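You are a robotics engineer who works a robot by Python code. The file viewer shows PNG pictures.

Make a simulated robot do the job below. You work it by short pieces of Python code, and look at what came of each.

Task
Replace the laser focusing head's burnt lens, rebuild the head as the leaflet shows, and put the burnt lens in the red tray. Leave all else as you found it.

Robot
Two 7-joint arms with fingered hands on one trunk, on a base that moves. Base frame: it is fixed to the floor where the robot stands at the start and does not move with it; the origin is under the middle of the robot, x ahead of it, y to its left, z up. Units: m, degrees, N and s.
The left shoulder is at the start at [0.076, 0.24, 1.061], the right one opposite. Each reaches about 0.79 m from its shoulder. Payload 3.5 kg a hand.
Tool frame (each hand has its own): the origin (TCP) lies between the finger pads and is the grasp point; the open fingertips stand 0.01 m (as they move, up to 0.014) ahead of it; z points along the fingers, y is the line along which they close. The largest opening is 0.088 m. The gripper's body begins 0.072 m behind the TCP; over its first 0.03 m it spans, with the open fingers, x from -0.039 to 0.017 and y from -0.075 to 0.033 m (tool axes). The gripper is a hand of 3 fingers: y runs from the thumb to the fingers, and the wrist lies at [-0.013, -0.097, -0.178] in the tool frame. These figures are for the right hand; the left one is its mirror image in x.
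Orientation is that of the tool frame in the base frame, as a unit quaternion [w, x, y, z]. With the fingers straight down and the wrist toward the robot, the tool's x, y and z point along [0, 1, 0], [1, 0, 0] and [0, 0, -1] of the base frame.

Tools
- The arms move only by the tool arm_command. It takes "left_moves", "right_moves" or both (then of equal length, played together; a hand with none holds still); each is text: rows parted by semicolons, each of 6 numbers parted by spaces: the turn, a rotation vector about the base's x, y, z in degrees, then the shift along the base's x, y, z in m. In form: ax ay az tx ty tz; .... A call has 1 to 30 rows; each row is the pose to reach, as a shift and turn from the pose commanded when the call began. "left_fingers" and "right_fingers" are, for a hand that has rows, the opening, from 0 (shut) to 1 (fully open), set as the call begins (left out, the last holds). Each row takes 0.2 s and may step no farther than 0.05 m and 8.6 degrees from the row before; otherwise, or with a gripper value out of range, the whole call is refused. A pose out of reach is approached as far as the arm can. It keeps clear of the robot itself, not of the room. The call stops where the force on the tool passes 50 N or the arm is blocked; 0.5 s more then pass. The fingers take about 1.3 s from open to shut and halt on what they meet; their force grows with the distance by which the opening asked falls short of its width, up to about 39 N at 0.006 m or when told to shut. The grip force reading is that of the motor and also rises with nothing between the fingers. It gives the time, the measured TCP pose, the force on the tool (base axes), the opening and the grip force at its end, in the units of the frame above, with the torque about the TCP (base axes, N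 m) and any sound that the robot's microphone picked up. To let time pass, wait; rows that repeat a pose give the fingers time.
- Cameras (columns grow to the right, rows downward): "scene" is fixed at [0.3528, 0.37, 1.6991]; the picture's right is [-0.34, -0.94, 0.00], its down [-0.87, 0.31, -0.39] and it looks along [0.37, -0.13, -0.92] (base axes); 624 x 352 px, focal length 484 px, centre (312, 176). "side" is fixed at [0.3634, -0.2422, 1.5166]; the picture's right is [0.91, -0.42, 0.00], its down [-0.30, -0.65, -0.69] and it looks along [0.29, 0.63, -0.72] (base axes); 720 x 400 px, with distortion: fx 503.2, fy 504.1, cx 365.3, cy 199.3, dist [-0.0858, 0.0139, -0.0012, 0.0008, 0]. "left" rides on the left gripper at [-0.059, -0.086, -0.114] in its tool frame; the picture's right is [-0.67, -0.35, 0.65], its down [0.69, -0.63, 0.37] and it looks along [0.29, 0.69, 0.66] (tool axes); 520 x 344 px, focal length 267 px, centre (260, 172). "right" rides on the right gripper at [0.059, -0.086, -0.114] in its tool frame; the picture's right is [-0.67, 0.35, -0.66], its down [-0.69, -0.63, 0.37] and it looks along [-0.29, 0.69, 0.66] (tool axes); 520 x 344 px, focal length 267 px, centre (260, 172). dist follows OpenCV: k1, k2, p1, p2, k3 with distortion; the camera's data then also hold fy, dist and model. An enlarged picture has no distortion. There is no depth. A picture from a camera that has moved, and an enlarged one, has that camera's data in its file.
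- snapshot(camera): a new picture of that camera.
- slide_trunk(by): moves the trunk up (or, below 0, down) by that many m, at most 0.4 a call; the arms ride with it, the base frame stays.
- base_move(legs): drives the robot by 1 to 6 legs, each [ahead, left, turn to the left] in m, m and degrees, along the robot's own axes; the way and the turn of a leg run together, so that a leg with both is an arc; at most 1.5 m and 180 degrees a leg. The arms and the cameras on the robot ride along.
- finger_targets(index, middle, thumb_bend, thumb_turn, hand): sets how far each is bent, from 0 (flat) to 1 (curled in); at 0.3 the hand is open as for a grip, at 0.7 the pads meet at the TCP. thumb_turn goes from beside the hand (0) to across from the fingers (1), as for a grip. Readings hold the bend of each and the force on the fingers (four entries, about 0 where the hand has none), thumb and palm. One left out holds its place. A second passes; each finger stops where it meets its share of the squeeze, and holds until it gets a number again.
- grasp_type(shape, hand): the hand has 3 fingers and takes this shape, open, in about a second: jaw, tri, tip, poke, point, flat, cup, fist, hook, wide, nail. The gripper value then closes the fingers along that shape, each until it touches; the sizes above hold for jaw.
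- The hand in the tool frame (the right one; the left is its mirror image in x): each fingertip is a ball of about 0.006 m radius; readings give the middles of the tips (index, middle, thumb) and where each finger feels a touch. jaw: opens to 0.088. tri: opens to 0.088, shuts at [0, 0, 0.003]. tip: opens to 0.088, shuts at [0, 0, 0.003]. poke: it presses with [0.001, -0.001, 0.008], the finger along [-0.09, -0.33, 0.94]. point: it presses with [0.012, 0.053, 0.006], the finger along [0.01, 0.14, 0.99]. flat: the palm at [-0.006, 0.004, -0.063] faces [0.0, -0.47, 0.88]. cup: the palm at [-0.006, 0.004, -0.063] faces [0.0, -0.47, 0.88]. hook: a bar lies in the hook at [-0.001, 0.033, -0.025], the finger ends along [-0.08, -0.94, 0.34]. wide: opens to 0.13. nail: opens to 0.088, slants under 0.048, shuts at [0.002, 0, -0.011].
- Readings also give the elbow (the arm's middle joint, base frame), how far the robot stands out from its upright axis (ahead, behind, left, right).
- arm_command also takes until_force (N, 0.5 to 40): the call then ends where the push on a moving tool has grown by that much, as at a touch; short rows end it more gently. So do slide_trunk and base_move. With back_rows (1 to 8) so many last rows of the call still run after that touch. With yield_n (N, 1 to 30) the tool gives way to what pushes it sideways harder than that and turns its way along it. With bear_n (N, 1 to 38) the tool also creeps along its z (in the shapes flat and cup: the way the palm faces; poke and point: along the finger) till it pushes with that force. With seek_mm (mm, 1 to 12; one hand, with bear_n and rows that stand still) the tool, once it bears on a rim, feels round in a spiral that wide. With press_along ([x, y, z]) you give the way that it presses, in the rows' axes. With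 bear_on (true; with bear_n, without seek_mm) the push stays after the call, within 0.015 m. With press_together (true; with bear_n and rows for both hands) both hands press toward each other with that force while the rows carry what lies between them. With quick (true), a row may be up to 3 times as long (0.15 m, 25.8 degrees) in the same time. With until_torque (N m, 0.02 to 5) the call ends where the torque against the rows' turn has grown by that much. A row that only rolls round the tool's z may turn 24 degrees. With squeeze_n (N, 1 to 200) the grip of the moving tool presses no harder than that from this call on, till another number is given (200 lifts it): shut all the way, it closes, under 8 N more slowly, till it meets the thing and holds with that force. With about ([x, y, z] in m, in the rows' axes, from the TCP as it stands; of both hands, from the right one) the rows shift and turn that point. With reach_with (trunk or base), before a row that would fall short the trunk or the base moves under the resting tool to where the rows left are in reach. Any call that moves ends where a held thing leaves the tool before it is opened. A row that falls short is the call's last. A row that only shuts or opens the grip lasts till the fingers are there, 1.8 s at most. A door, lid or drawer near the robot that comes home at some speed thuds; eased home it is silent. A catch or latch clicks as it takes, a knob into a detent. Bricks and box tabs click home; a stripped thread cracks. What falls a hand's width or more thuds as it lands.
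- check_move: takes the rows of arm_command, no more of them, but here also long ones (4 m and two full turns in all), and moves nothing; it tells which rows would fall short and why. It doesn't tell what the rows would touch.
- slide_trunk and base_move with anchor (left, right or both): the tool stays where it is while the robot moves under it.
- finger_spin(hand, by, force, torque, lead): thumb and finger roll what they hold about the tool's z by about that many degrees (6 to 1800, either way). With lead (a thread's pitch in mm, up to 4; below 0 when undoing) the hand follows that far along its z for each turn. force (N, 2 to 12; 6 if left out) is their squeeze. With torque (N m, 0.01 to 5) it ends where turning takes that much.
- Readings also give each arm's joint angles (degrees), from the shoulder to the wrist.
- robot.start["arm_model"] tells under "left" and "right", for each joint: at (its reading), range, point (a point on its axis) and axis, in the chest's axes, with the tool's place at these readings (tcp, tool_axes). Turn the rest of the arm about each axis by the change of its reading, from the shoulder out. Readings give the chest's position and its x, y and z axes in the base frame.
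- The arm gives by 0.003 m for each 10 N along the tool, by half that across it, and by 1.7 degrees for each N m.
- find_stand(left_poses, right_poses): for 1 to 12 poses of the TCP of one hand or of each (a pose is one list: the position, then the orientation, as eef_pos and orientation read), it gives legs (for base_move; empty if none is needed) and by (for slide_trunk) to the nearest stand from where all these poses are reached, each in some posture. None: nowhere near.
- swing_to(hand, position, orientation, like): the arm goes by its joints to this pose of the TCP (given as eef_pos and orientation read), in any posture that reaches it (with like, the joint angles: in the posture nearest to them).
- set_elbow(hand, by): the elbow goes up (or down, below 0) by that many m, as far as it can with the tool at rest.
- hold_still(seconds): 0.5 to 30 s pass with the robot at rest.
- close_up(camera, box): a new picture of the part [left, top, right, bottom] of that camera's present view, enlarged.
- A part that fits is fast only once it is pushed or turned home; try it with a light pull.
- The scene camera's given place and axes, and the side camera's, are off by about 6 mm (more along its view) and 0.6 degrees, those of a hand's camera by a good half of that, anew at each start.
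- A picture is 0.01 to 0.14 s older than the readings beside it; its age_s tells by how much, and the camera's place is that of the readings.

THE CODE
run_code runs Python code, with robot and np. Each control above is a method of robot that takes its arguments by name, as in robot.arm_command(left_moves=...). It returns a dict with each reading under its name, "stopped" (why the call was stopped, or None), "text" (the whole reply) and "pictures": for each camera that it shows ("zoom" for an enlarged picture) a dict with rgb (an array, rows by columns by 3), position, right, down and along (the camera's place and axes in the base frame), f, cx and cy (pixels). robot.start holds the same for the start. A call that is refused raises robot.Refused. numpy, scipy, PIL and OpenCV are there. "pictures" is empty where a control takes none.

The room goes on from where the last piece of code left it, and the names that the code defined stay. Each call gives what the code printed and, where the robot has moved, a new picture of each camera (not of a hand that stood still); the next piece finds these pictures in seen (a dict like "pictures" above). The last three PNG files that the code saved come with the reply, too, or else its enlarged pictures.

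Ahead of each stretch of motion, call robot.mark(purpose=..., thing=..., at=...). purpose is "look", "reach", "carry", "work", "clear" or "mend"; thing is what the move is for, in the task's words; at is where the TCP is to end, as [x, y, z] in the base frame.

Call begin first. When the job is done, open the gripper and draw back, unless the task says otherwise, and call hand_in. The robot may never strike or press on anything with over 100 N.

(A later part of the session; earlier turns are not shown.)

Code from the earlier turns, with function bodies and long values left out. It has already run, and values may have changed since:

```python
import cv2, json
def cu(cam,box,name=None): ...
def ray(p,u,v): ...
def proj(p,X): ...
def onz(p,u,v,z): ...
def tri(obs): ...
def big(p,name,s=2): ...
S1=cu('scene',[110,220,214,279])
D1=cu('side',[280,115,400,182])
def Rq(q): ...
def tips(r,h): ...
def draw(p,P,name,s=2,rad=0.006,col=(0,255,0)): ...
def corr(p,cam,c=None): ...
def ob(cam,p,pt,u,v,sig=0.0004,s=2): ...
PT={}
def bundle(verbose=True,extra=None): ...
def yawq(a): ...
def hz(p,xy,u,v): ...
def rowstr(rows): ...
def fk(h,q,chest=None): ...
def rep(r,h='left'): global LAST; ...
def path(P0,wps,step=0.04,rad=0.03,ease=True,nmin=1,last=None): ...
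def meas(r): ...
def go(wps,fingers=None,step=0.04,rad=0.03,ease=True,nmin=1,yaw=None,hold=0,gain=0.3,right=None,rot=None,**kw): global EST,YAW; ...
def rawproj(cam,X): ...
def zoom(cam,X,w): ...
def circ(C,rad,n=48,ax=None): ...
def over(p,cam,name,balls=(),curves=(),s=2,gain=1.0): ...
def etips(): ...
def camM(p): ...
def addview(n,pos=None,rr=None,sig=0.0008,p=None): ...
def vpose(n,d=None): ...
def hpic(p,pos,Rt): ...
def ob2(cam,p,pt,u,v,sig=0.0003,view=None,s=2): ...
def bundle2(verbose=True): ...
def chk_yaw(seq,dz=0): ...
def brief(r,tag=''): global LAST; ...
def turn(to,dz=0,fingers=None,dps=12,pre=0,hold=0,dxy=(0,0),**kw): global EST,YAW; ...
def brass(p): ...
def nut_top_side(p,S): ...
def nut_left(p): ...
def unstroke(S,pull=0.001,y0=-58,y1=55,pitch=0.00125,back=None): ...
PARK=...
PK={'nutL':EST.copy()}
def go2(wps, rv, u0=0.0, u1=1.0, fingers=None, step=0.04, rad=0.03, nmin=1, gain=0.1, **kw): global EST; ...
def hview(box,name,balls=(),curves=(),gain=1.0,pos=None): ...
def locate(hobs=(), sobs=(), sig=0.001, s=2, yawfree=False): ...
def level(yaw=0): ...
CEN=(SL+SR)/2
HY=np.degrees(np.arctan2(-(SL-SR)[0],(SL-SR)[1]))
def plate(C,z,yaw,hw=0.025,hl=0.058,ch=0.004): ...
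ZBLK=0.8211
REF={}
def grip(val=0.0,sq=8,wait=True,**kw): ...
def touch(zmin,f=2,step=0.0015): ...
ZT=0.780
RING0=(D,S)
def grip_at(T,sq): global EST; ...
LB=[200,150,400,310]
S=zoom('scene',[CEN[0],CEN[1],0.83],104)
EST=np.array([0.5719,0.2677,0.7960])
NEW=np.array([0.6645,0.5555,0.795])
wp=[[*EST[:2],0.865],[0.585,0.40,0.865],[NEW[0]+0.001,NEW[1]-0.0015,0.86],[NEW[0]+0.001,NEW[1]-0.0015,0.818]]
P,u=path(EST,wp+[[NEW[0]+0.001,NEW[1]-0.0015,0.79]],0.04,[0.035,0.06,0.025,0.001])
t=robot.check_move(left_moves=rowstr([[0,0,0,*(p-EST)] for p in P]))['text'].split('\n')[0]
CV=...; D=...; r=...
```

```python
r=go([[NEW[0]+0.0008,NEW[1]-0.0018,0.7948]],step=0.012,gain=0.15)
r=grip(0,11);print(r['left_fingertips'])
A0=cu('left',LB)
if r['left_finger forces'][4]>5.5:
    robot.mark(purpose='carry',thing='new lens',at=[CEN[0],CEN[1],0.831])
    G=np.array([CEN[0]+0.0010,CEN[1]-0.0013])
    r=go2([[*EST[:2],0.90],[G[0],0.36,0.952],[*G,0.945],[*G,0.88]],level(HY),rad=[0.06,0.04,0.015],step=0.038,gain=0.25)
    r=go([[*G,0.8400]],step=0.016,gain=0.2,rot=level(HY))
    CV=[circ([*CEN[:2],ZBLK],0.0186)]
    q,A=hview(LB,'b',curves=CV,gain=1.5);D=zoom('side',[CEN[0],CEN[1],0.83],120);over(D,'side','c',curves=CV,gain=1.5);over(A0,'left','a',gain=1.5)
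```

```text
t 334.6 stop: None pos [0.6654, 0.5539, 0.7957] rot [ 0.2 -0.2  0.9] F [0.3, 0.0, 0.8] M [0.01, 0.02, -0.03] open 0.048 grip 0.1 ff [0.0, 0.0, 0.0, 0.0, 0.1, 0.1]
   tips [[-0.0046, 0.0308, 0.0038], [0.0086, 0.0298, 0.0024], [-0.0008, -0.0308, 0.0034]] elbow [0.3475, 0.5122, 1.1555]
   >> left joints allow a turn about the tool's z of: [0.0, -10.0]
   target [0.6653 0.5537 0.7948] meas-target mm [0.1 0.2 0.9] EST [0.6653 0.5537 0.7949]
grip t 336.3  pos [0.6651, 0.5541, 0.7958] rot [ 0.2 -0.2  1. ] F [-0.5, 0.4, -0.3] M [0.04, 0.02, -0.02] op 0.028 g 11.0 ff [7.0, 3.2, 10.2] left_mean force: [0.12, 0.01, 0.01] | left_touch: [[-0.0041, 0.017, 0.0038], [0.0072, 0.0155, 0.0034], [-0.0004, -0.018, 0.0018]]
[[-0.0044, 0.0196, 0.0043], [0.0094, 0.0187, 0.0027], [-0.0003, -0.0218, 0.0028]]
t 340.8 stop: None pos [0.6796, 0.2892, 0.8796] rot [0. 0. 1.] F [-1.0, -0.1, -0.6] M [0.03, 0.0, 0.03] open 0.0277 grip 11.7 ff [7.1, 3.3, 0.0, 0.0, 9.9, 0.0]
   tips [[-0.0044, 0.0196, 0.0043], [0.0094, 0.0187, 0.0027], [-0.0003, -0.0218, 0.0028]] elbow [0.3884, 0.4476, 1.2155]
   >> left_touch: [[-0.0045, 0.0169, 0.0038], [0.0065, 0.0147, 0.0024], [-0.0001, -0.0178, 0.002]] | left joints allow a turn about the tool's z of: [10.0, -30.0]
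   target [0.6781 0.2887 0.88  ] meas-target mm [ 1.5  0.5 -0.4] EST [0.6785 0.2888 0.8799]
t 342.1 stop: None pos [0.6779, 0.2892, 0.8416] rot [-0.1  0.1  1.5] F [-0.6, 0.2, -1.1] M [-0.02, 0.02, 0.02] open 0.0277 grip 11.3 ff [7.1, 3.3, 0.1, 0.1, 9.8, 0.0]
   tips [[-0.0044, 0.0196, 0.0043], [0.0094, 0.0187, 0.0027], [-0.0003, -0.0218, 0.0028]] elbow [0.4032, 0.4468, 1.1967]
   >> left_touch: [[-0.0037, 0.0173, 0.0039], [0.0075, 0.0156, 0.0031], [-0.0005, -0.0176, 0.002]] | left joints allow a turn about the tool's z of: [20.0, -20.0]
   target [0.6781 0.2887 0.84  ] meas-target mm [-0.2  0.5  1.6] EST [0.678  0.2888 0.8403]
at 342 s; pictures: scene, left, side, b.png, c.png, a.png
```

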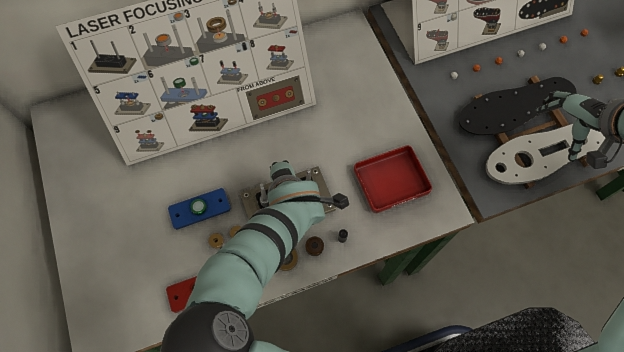

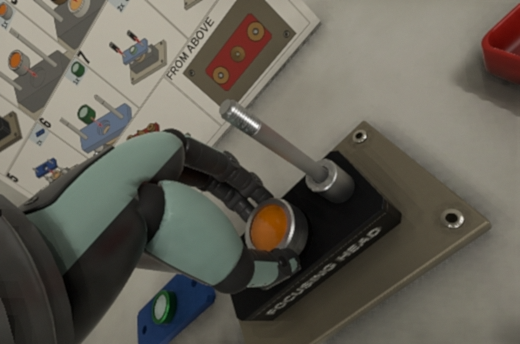

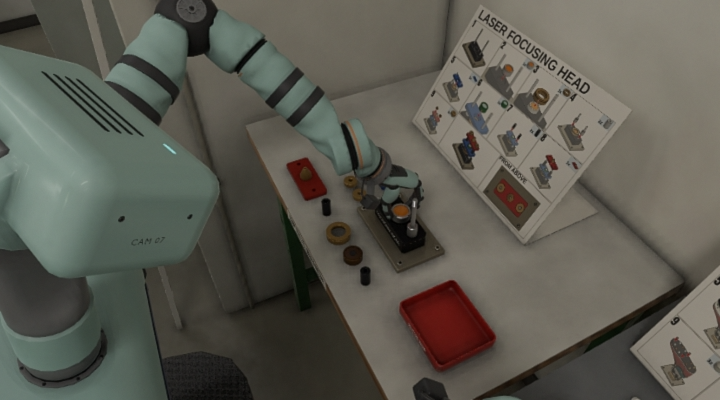

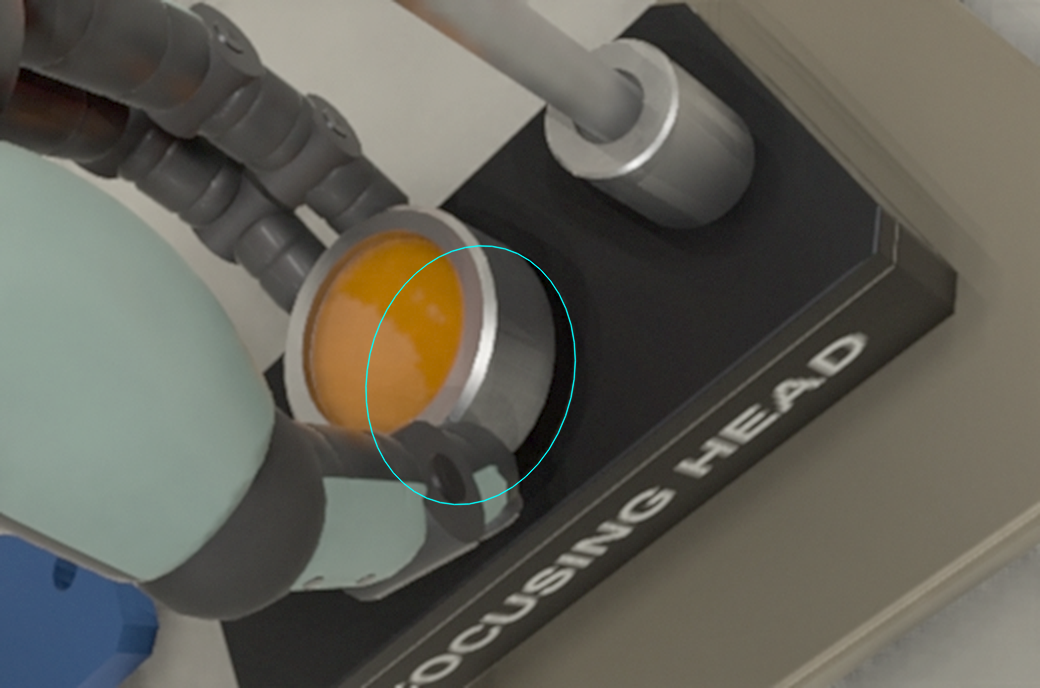

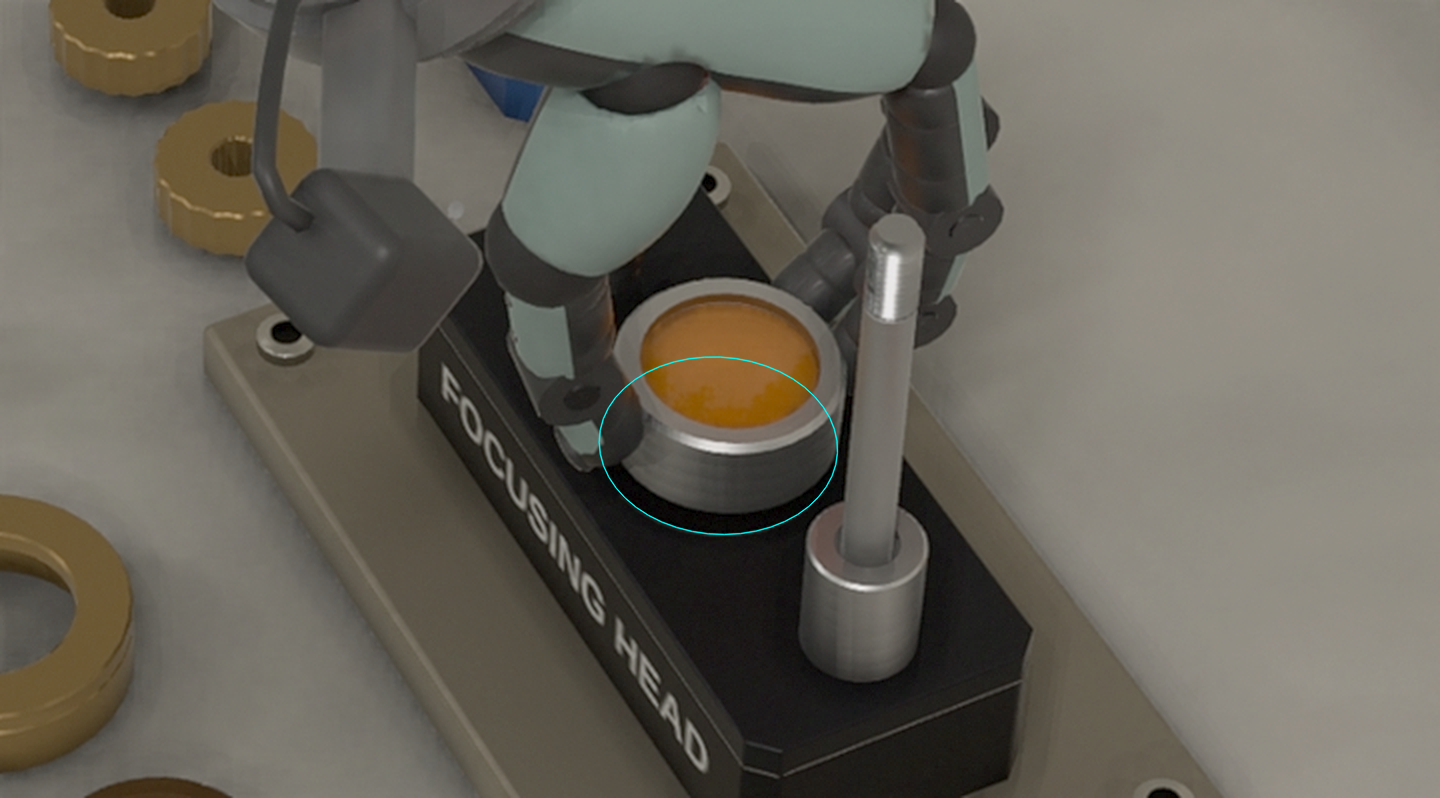

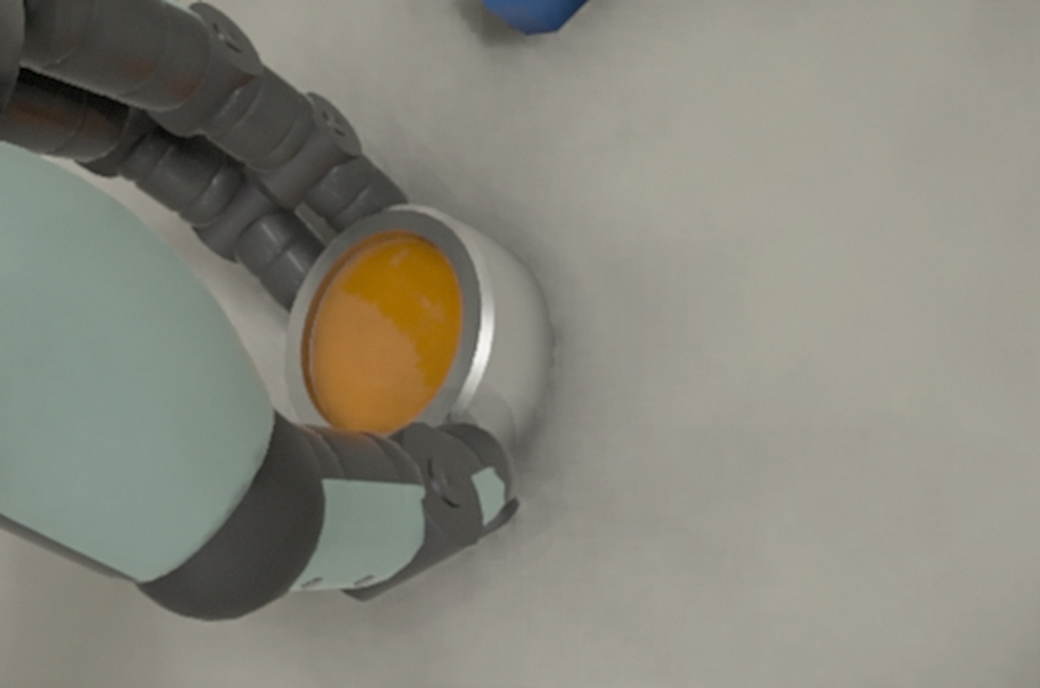

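```python
def orange(p):
    a=p['rgb'].astype(float)+1;return (a[...,0]>1.3*a[...,1])&(a[...,1]>1.5*a[...,2])
def ell(p,mask,seed,drop=None):
    n,lab=cv2.connectedComponents(mask.astype(np.uint8));m=(lab==lab[int(seed[1]),int(seed[0])]).astype(np.uint8)
    c=max(cv2.findContours(m,cv2.RETR_EXTERNAL,cv2.CHAIN_APPROX_NONE)[0],key=len)[:,0].astype(np.float32)
    if drop: c=c[~drop(c)]
    e=cv2.fitEllipse(c);return np.array(e[0])+0.5,e
dq=corr(D,'side');cs,e=ell(D,orange(D),(365,180));print(cs*2,e)
ch,e=ell(A,orange(A),(190,170),drop=lambda c:c[:,1]>207);print(ch*2,e)
for z in (0.8395,0.8405,0.8415): print(z,'side',(onz(dq,*cs,z)-CEN)[:2]*1000,'hand',(onz(q,*ch,z-0.0005)-CEN)[:2]*1000)
print(tri([(dq,*cs),(q,*ch)]))
# reference: burnt lens seated
print('seated burnt lens, side',(onz(corr(REF['lens0'][2],'side'),722/2,402/2,0.8308)-CEN)[:2]*1000)
print('lifted burnt lens, side',(onz(corr(REF['lens1'][2],'side'),729/2,305/2,0.8518)-CEN)[:2]*1000)
```

```text
[730.3643 361.6635] ((364.6821594238281, 180.33177185058594), (66.12066650390625, 89.56178283691406), 96.9017333984375)
[383.8984 333.3184] ((191.44920349121094, 166.1591796875), (75.82208251953125, 104.99617004394531), 19.190338134765625)
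0.8395 side [1.2503 0.1591] hand [ 1.3381 -0.3707]
0.8405 side [ 0.779  -0.6348] hand [ 0.624  -0.9272]
0.8415 side [ 0.3077 -1.4287] hand [-0.0901 -1.4837]
(array([0.6776, 0.289 , 0.8405]), [0.0003, 0.0003])
seated burnt lens, side [0.2073 0.0967]
lifted burnt lens, side [0.7551 0.886 ]
at 342 s; pictures: none, as the robot has not moved
```

```python
def insert(dxy,zmin,f=2,step=0.0013,nlat=2,**kw):
    global EST
    n=int(np.ceil((EST[2]-zmin)/step));dz=(zmin-EST[2])
    rows=[[0,0,0,dxy[0]*min(1,(i+1)/nlat),dxy[1]*min(1,(i+1)/nlat),dz*(i+1)/n] for i in range(n)]
    r=rep(robot.arm_command(left_moves=rowstr(rows),until_force=f,**kw));m=meas(r)
    EST=np.array([EST[0]+dxy[0],EST[1]+dxy[1],m[2] if r['stopped'] else zmin]);print('   EST',EST);return r
r=insert((-0.0007,0.0007),0.8275)
CV=[circ([*CEN[:2],ZBLK],0.0186),circ([*CEN[:2],0.8308],0.014)]
q,A=hview(LB,'a',curves=CV,gain=1.5);D=zoom('side',[CEN[0],CEN[1],0.83],120);over(D,'side','b',curves=CV,gain=1.5)
cs,e=ell(D,orange(D),(362,195));print(cs*2,(onz(corr(D,'side'),*cs,0.8308)-CEN)[:2]*1000)
```

```text
t 344.3 stop: stopped in row 9 (left hand): the force on the tool changed by as much as was asked; the commanded pose now lies on the row's line, as far along as the tool got pos [0.6789, 0.2898, 0.8332] rot [-0.1  0.1  1.5] F [-0.6, 0.4, 2.0] M [0.01, -0.07, 0.01] open 0.0273 grip 11.4 ff [9.0, 3.4, 0.0, 0.1, 10.2, 0.0]
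   tips [[-0.0044, 0.0196, 0.0043], [0.0094, 0.0187, 0.0027], [-0.0003, -0.0218, 0.0028]] elbow [0.4034, 0.4498, 1.1906]
   >> left_touch: [[-0.0049, 0.0172, 0.0049], [0.0072, 0.0157, 0.0022], [-0.0001, -0.0196, 0.002]] | left joints allow a turn about the tool's z of: [20.0, -10.0] | stopped in row 9 (left hand): the force on the tool changed by as much as was asked; the commanded pose now lies on the row's line, as far along as the tool got
   EST [0.6773 0.2895 0.8332]
[726.1999 394.0809] [1.5711 1.2886]
at 344 s; pictures: scene, left, side, a.png, b.png
```

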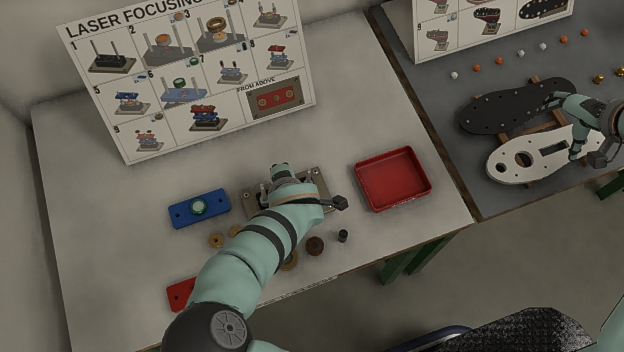

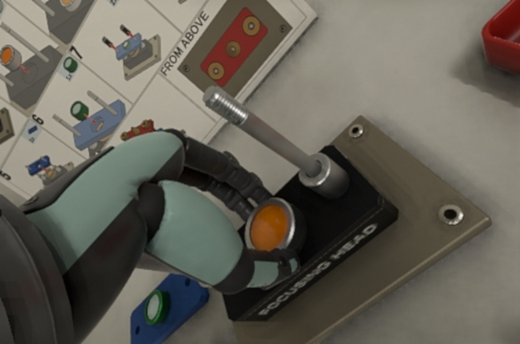

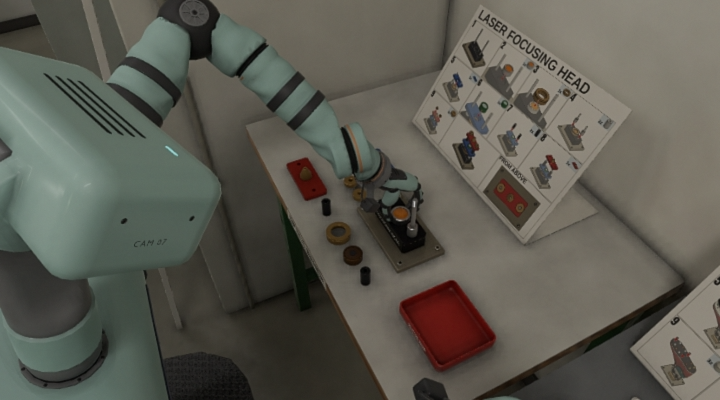

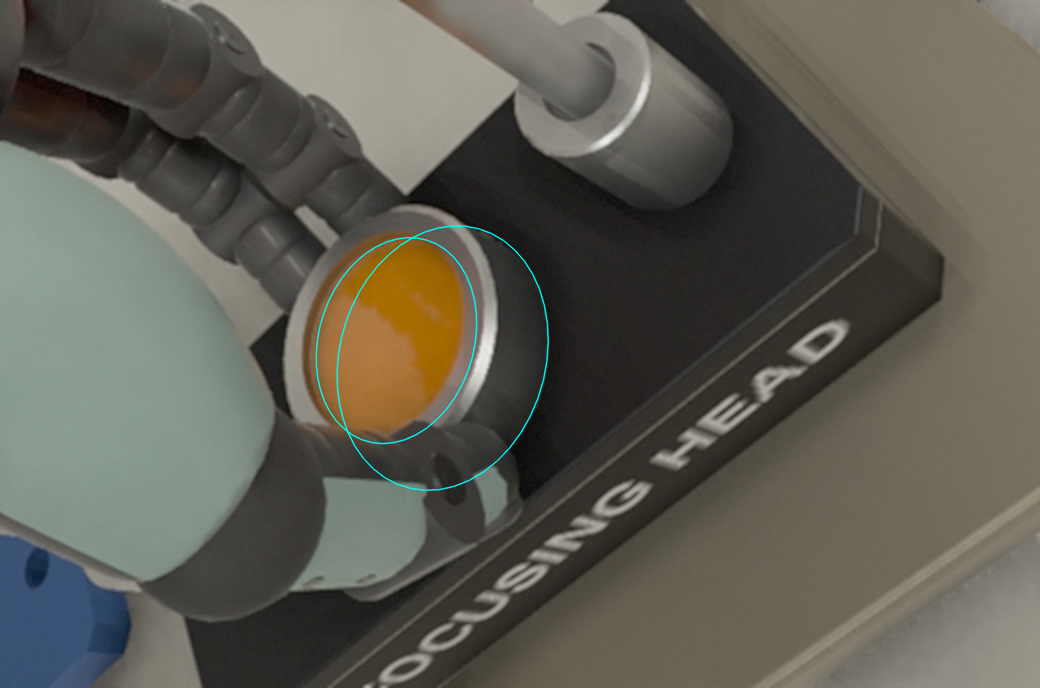

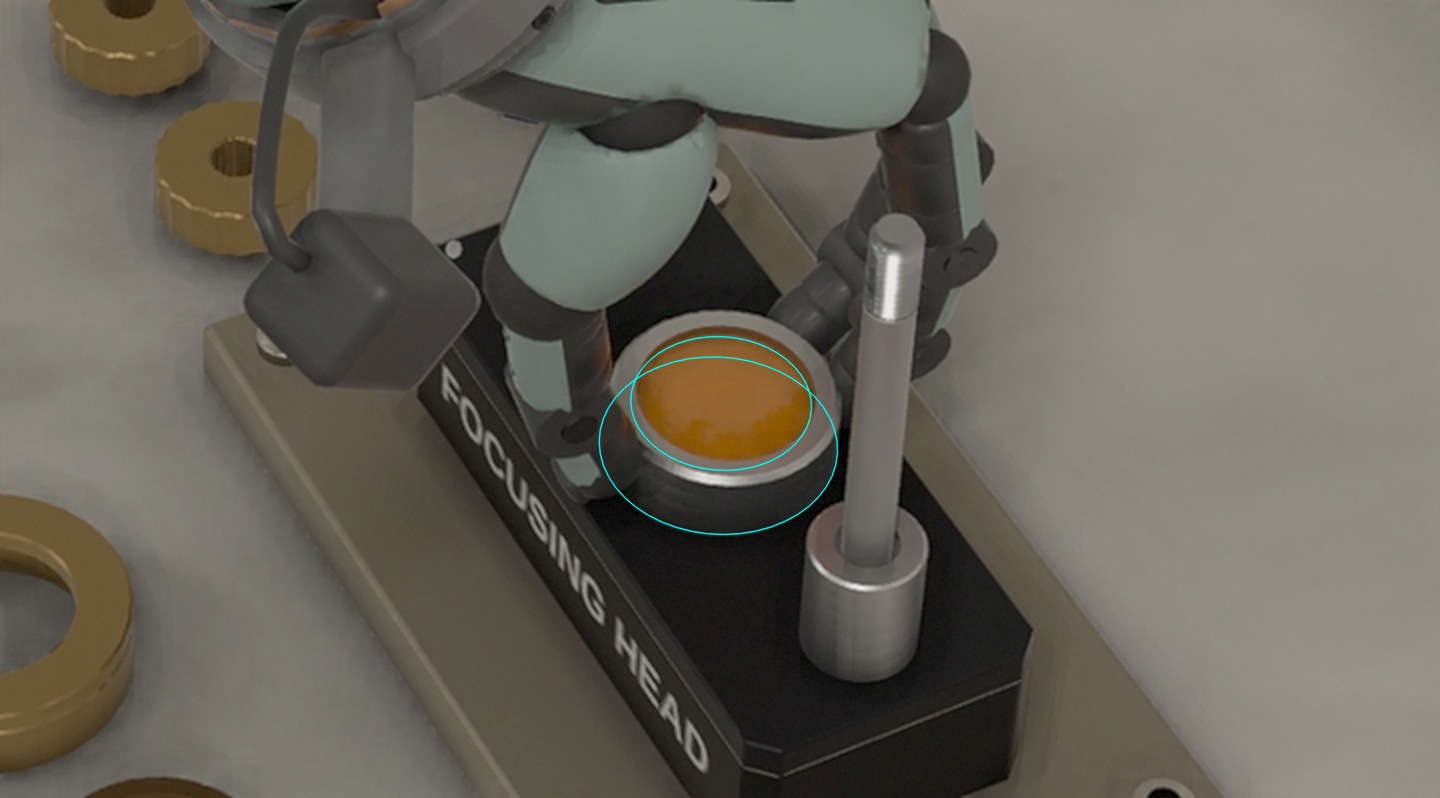

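```python
robot.mark(purpose='clear',thing='new lens',at=[*EST[:2],0.86])
r=grip(0.62,11)
q,A=hview(LB,'a',curves=CV,gain=1.5);D=zoom('side',[CEN[0],CEN[1],0.83],120);over(D,'side','b',curves=CV,gain=1.5)
cs,e=ell(D,orange(D),(362,195));print(cs*2,e,(onz(corr(D,'side'),*cs,0.8308)-CEN)[:2]*1000)
```

```text
grip t 345.6  pos [0.6785, 0.2897, 0.8329] rot [-0.1  0.1  1.5] F [0.4, 0.5, -0.3] M [0.02, -0.01, 0.03] op 0.055 g 0.0 ff [0.1, 0.0, 0.1] left_mean force: [-0.42, -0.09, 0.71]
[720.328  403.3319] ((359.66400146484375, 201.1659393310547), (64.9787368774414, 88.89503479003906), 94.43968963623047) [-0.1572 -0.0396]
at 346 s; pictures: scene, left, side, a.png, b.png
```

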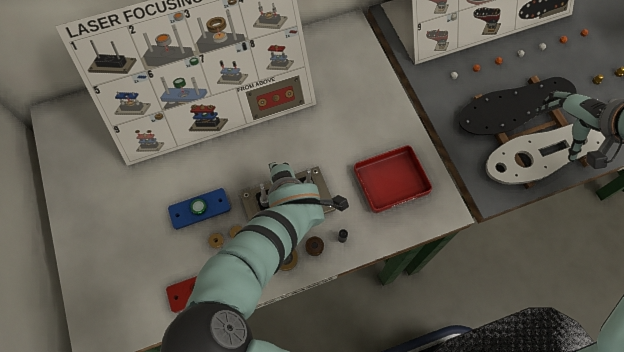

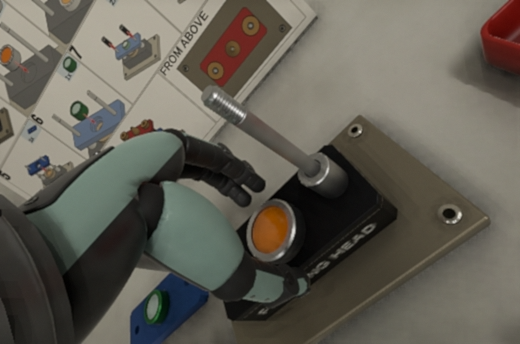

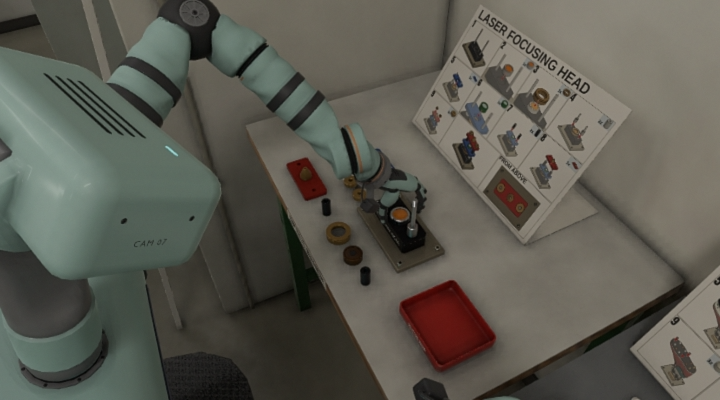

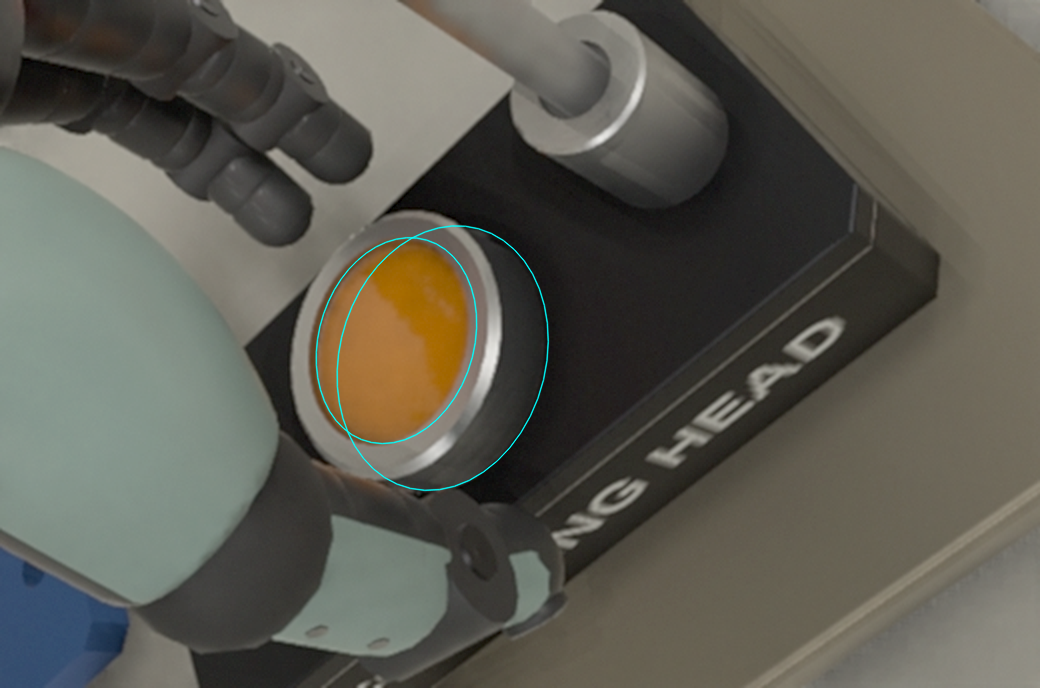

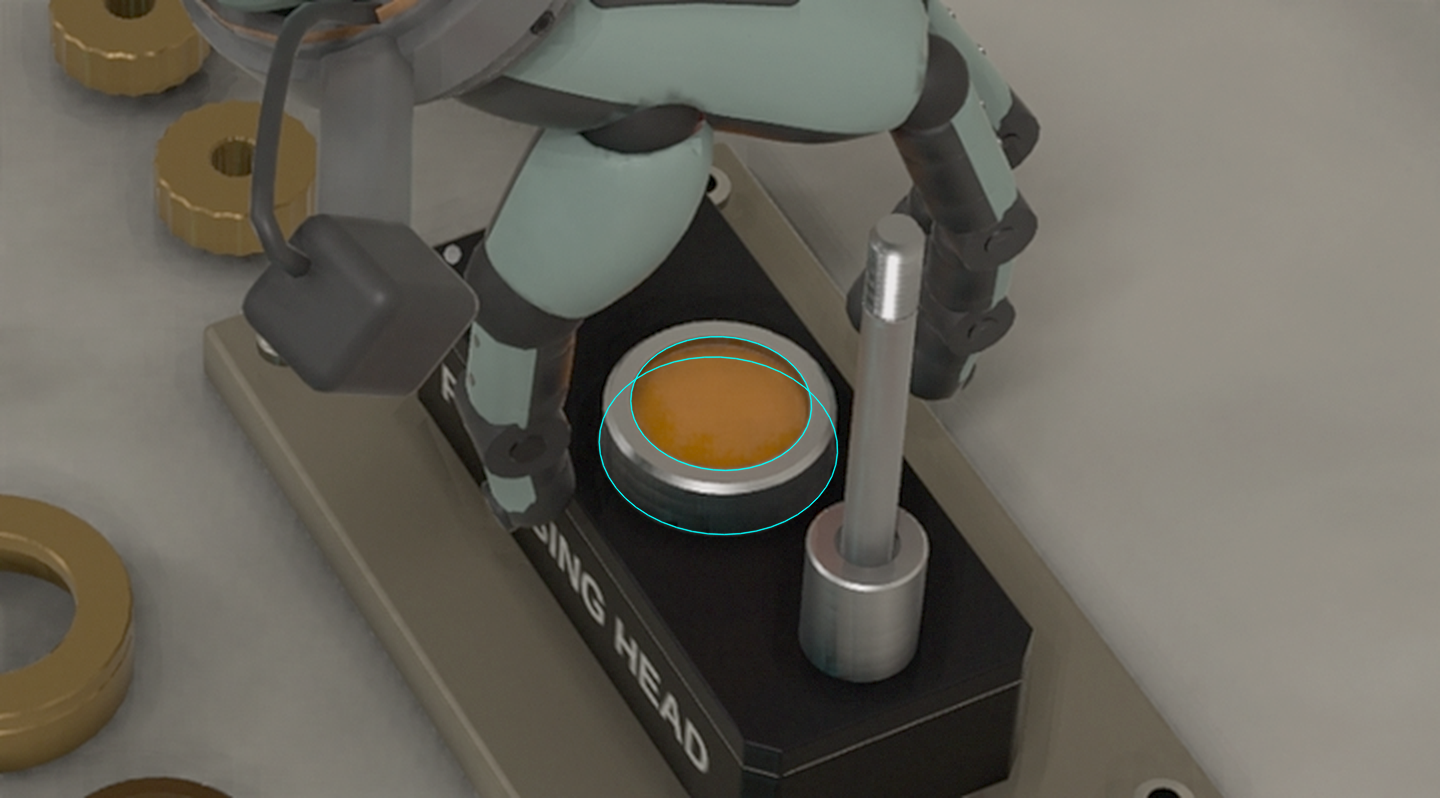

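```python
EST=np.array([0.6778,0.2895,0.8326])
RC=onz(corr(REF['ringpark'][2],'side'),704/2,390/2,ZT+0.0148);print('ring centre',RC,PK['ring'])
print('seated ring reference',(onz(corr(RING0[0],'side'),722/2,383/2,ZBLK+0.0148)-CEN)[:2]*1000)
Gp=RC[:2]+[0.0019,-0.0015]
robot.mark(purpose='reach',thing='brass retaining ring',at=[*Gp,0.7915])
r=go2([[*EST[:2],0.862],[0.592,0.292,0.862],[*Gp,0.835],[*Gp,0.7918]],level(HY),rad=[0.016,0.022,0.022],step=0.032,gain=0.2,fingers=0.67)
T=etips();B=[(t,0.006) for t in T];CV=[circ([*RC[:2],z],0.0235) for z in (ZT,ZT+0.0148)]
q,A=hview(LB,'a',B,CV,gain=1.3);D=zoom('side',EST,120);over(D,'side','b',B,CV,gain=1.3)
```

```text
ring centre [0.5684 0.3299 0.7948] [0.5714 0.3289 0.7914]
seated ring reference [-0.3116 -0.3933]
t 348.0 stop: None pos [0.5692, 0.3282, 0.792] rot [-0.1  0.2  0.9] F [1.0, 1.0, 0.2] M [-0.02, 0.02, 0.0] open 0.0584 grip 0.1 ff [0.0, 0.0, 0.1, 0.2, 0.0, 0.1]
   tips [[-0.0053, 0.0346, 0.0027], [0.0086, 0.0351, 0.0036], [0.0, -0.0369, 0.0021]] elbow [0.3519, 0.5004, 1.1789]
   >> left joints allow a turn about the tool's z of: [120.0, -50.0]
   target [0.5703 0.3284 0.7918] meas-target mm [-1.1 -0.2  0.2] EST [0.57   0.3284 0.7918]
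at 348 s; pictures: scene, left, side, a.png, b.png
```

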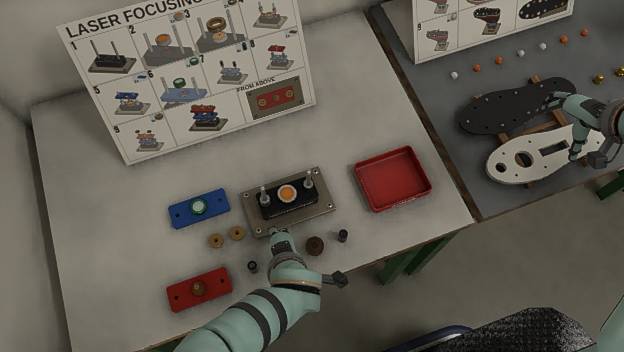

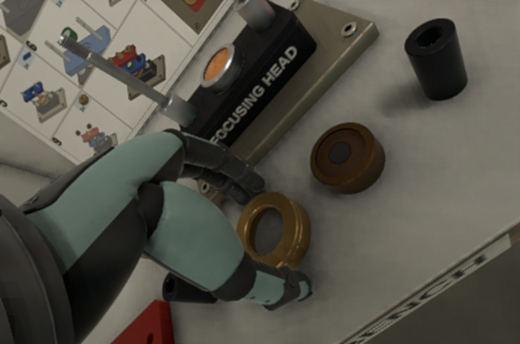

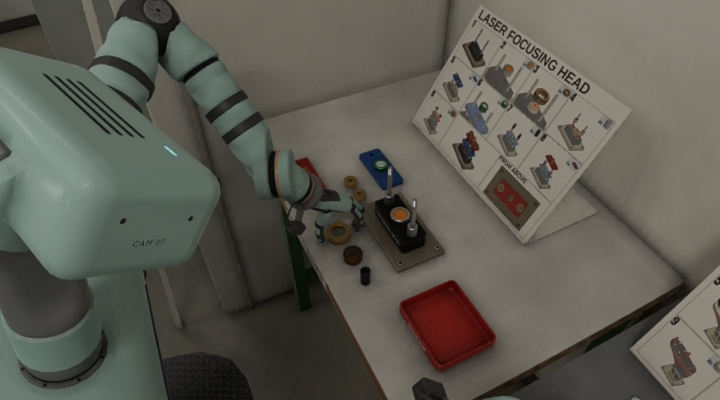

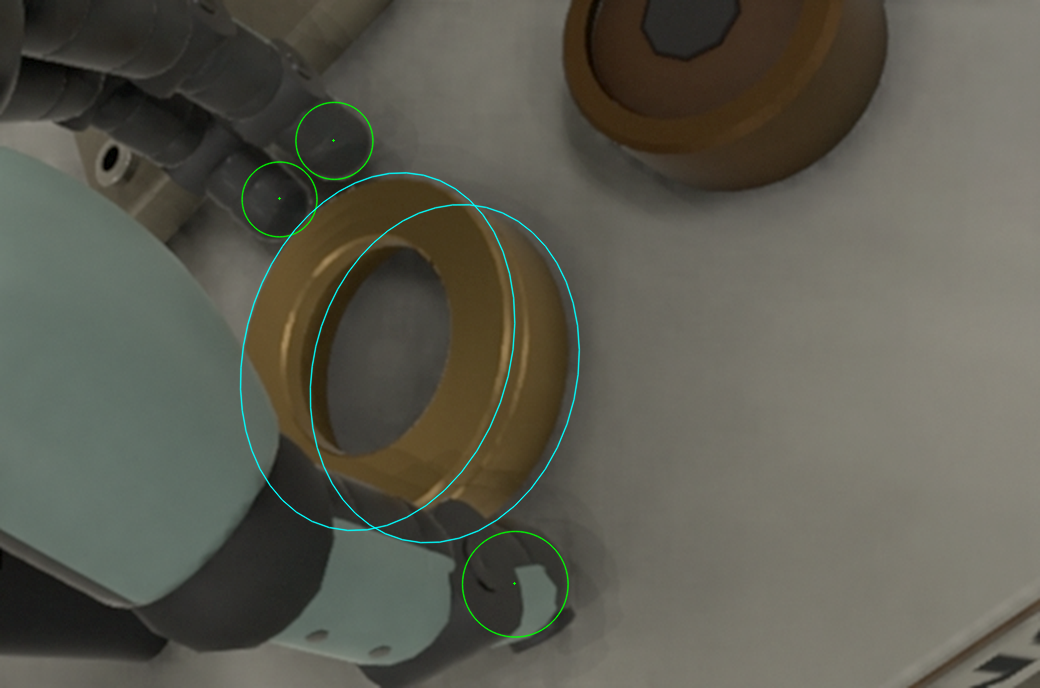

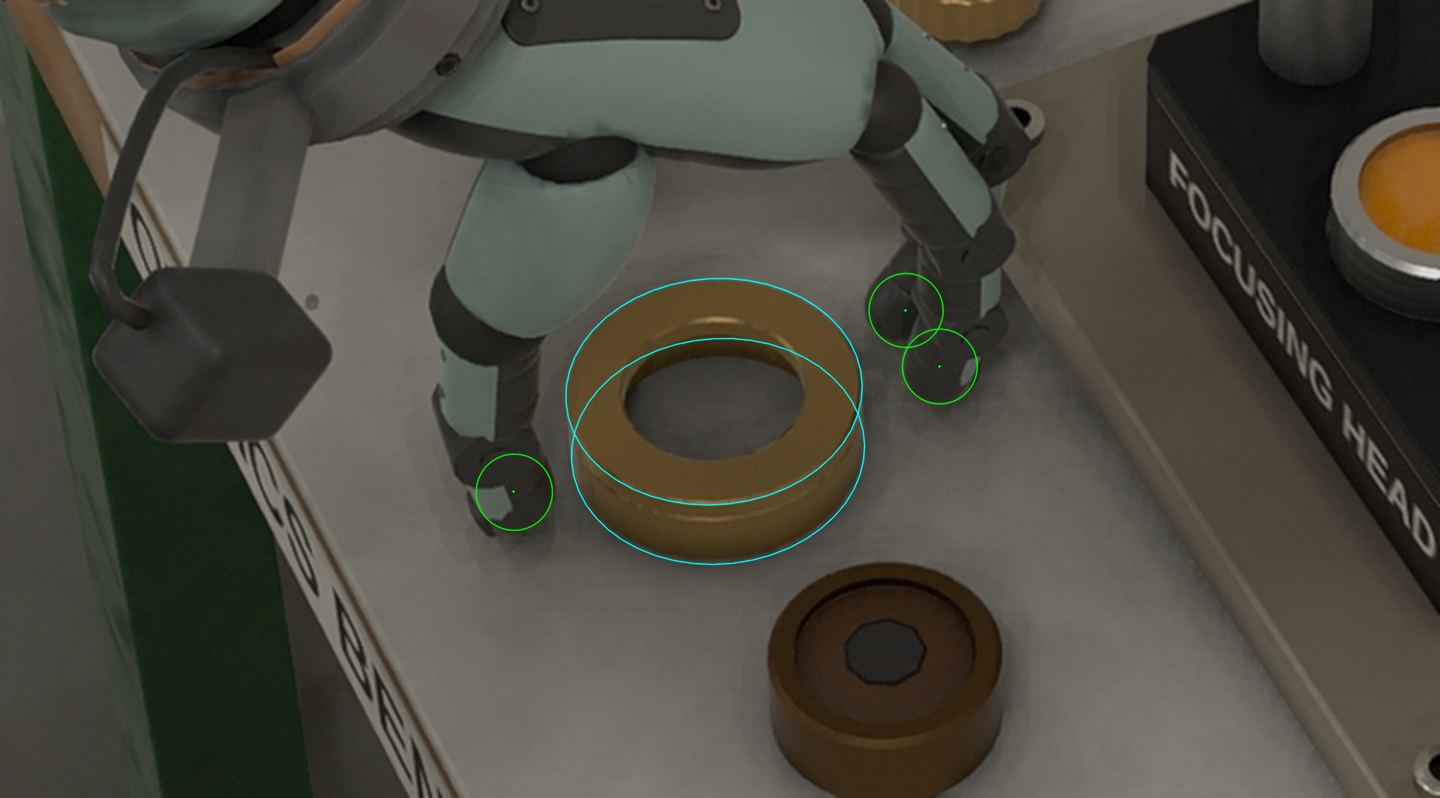

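```python
r=grip(0,12);print(r['left_fingertips'])
if r['left_finger forces'][4]>6:
    robot.mark(purpose='carry',thing='brass retaining ring',at=[CEN[0],CEN[1],0.833])
    G=np.array([CEN[0]+0.0015,CEN[1]-0.0016])
    r=go2([[*EST[:2],0.835],[0.592,G[1],0.864],[*G,0.864],[*G,0.8462]],level(HY),rad=[0.025,0.02,0.014],step=0.03,gain=0.2)
    q,A=hview(LB,'a',gain=1.3);D=zoom('side',[CEN[0],CEN[1],0.83],120);over(D,'side','b',gain=1.3)
    over(RING0[0],'side','c',gain=1.3)
```

```text
grip t 349.5  pos [0.5693, 0.3282, 0.7917] rot [-0.2  0.3  1. ] F [0.6, -0.2, -0.6] M [0.02, 0.0, 0.05] op 0.0392 g 12.4 ff [6.7, 4.2, 10.5] left_mean force: [-0.14, 0.02, 0.07] | left_touch: [[-0.0047, 0.0207, 0.0023], [0.0088, 0.022, 0.0026], [0.0017, -0.0231, 0.0022]]
[[-0.0056, 0.0257, 0.0026], [0.0101, 0.0251, 0.003], [-0.0001, -0.0271, 0.0015]]
t 352.0 stop: None pos [0.6774, 0.2881, 0.8462] rot [ 0.4 -0.1  1. ] F [-0.6, 0.3, -2.1] M [-0.04, 0.02, 0.02] open 0.0384 grip 11.6 ff [6.6, 5.3, 0.0, 0.0, 11.2, 0.0]
   tips [[-0.0048, 0.0245, 0.0024], [0.0086, 0.0247, 0.0023], [-0.0001, -0.0271, 0.0015]] elbow [0.4017, 0.4465, 1.1981]
   >> left_touch: [[-0.0043, 0.021, 0.0027], [0.009, 0.0217, 0.0026], [0.0004, -0.022, 0.0023]] | left joints allow a turn about the tool's z of: [20.0, -20.0]
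   target [0.6786 0.2884 0.8462] meas-target mm [-1.2 -0.3  0. ] EST [0.6783 0.2884 0.8462]
at 352 s; pictures: scene, left, side, a.png, b.png, c.png
```

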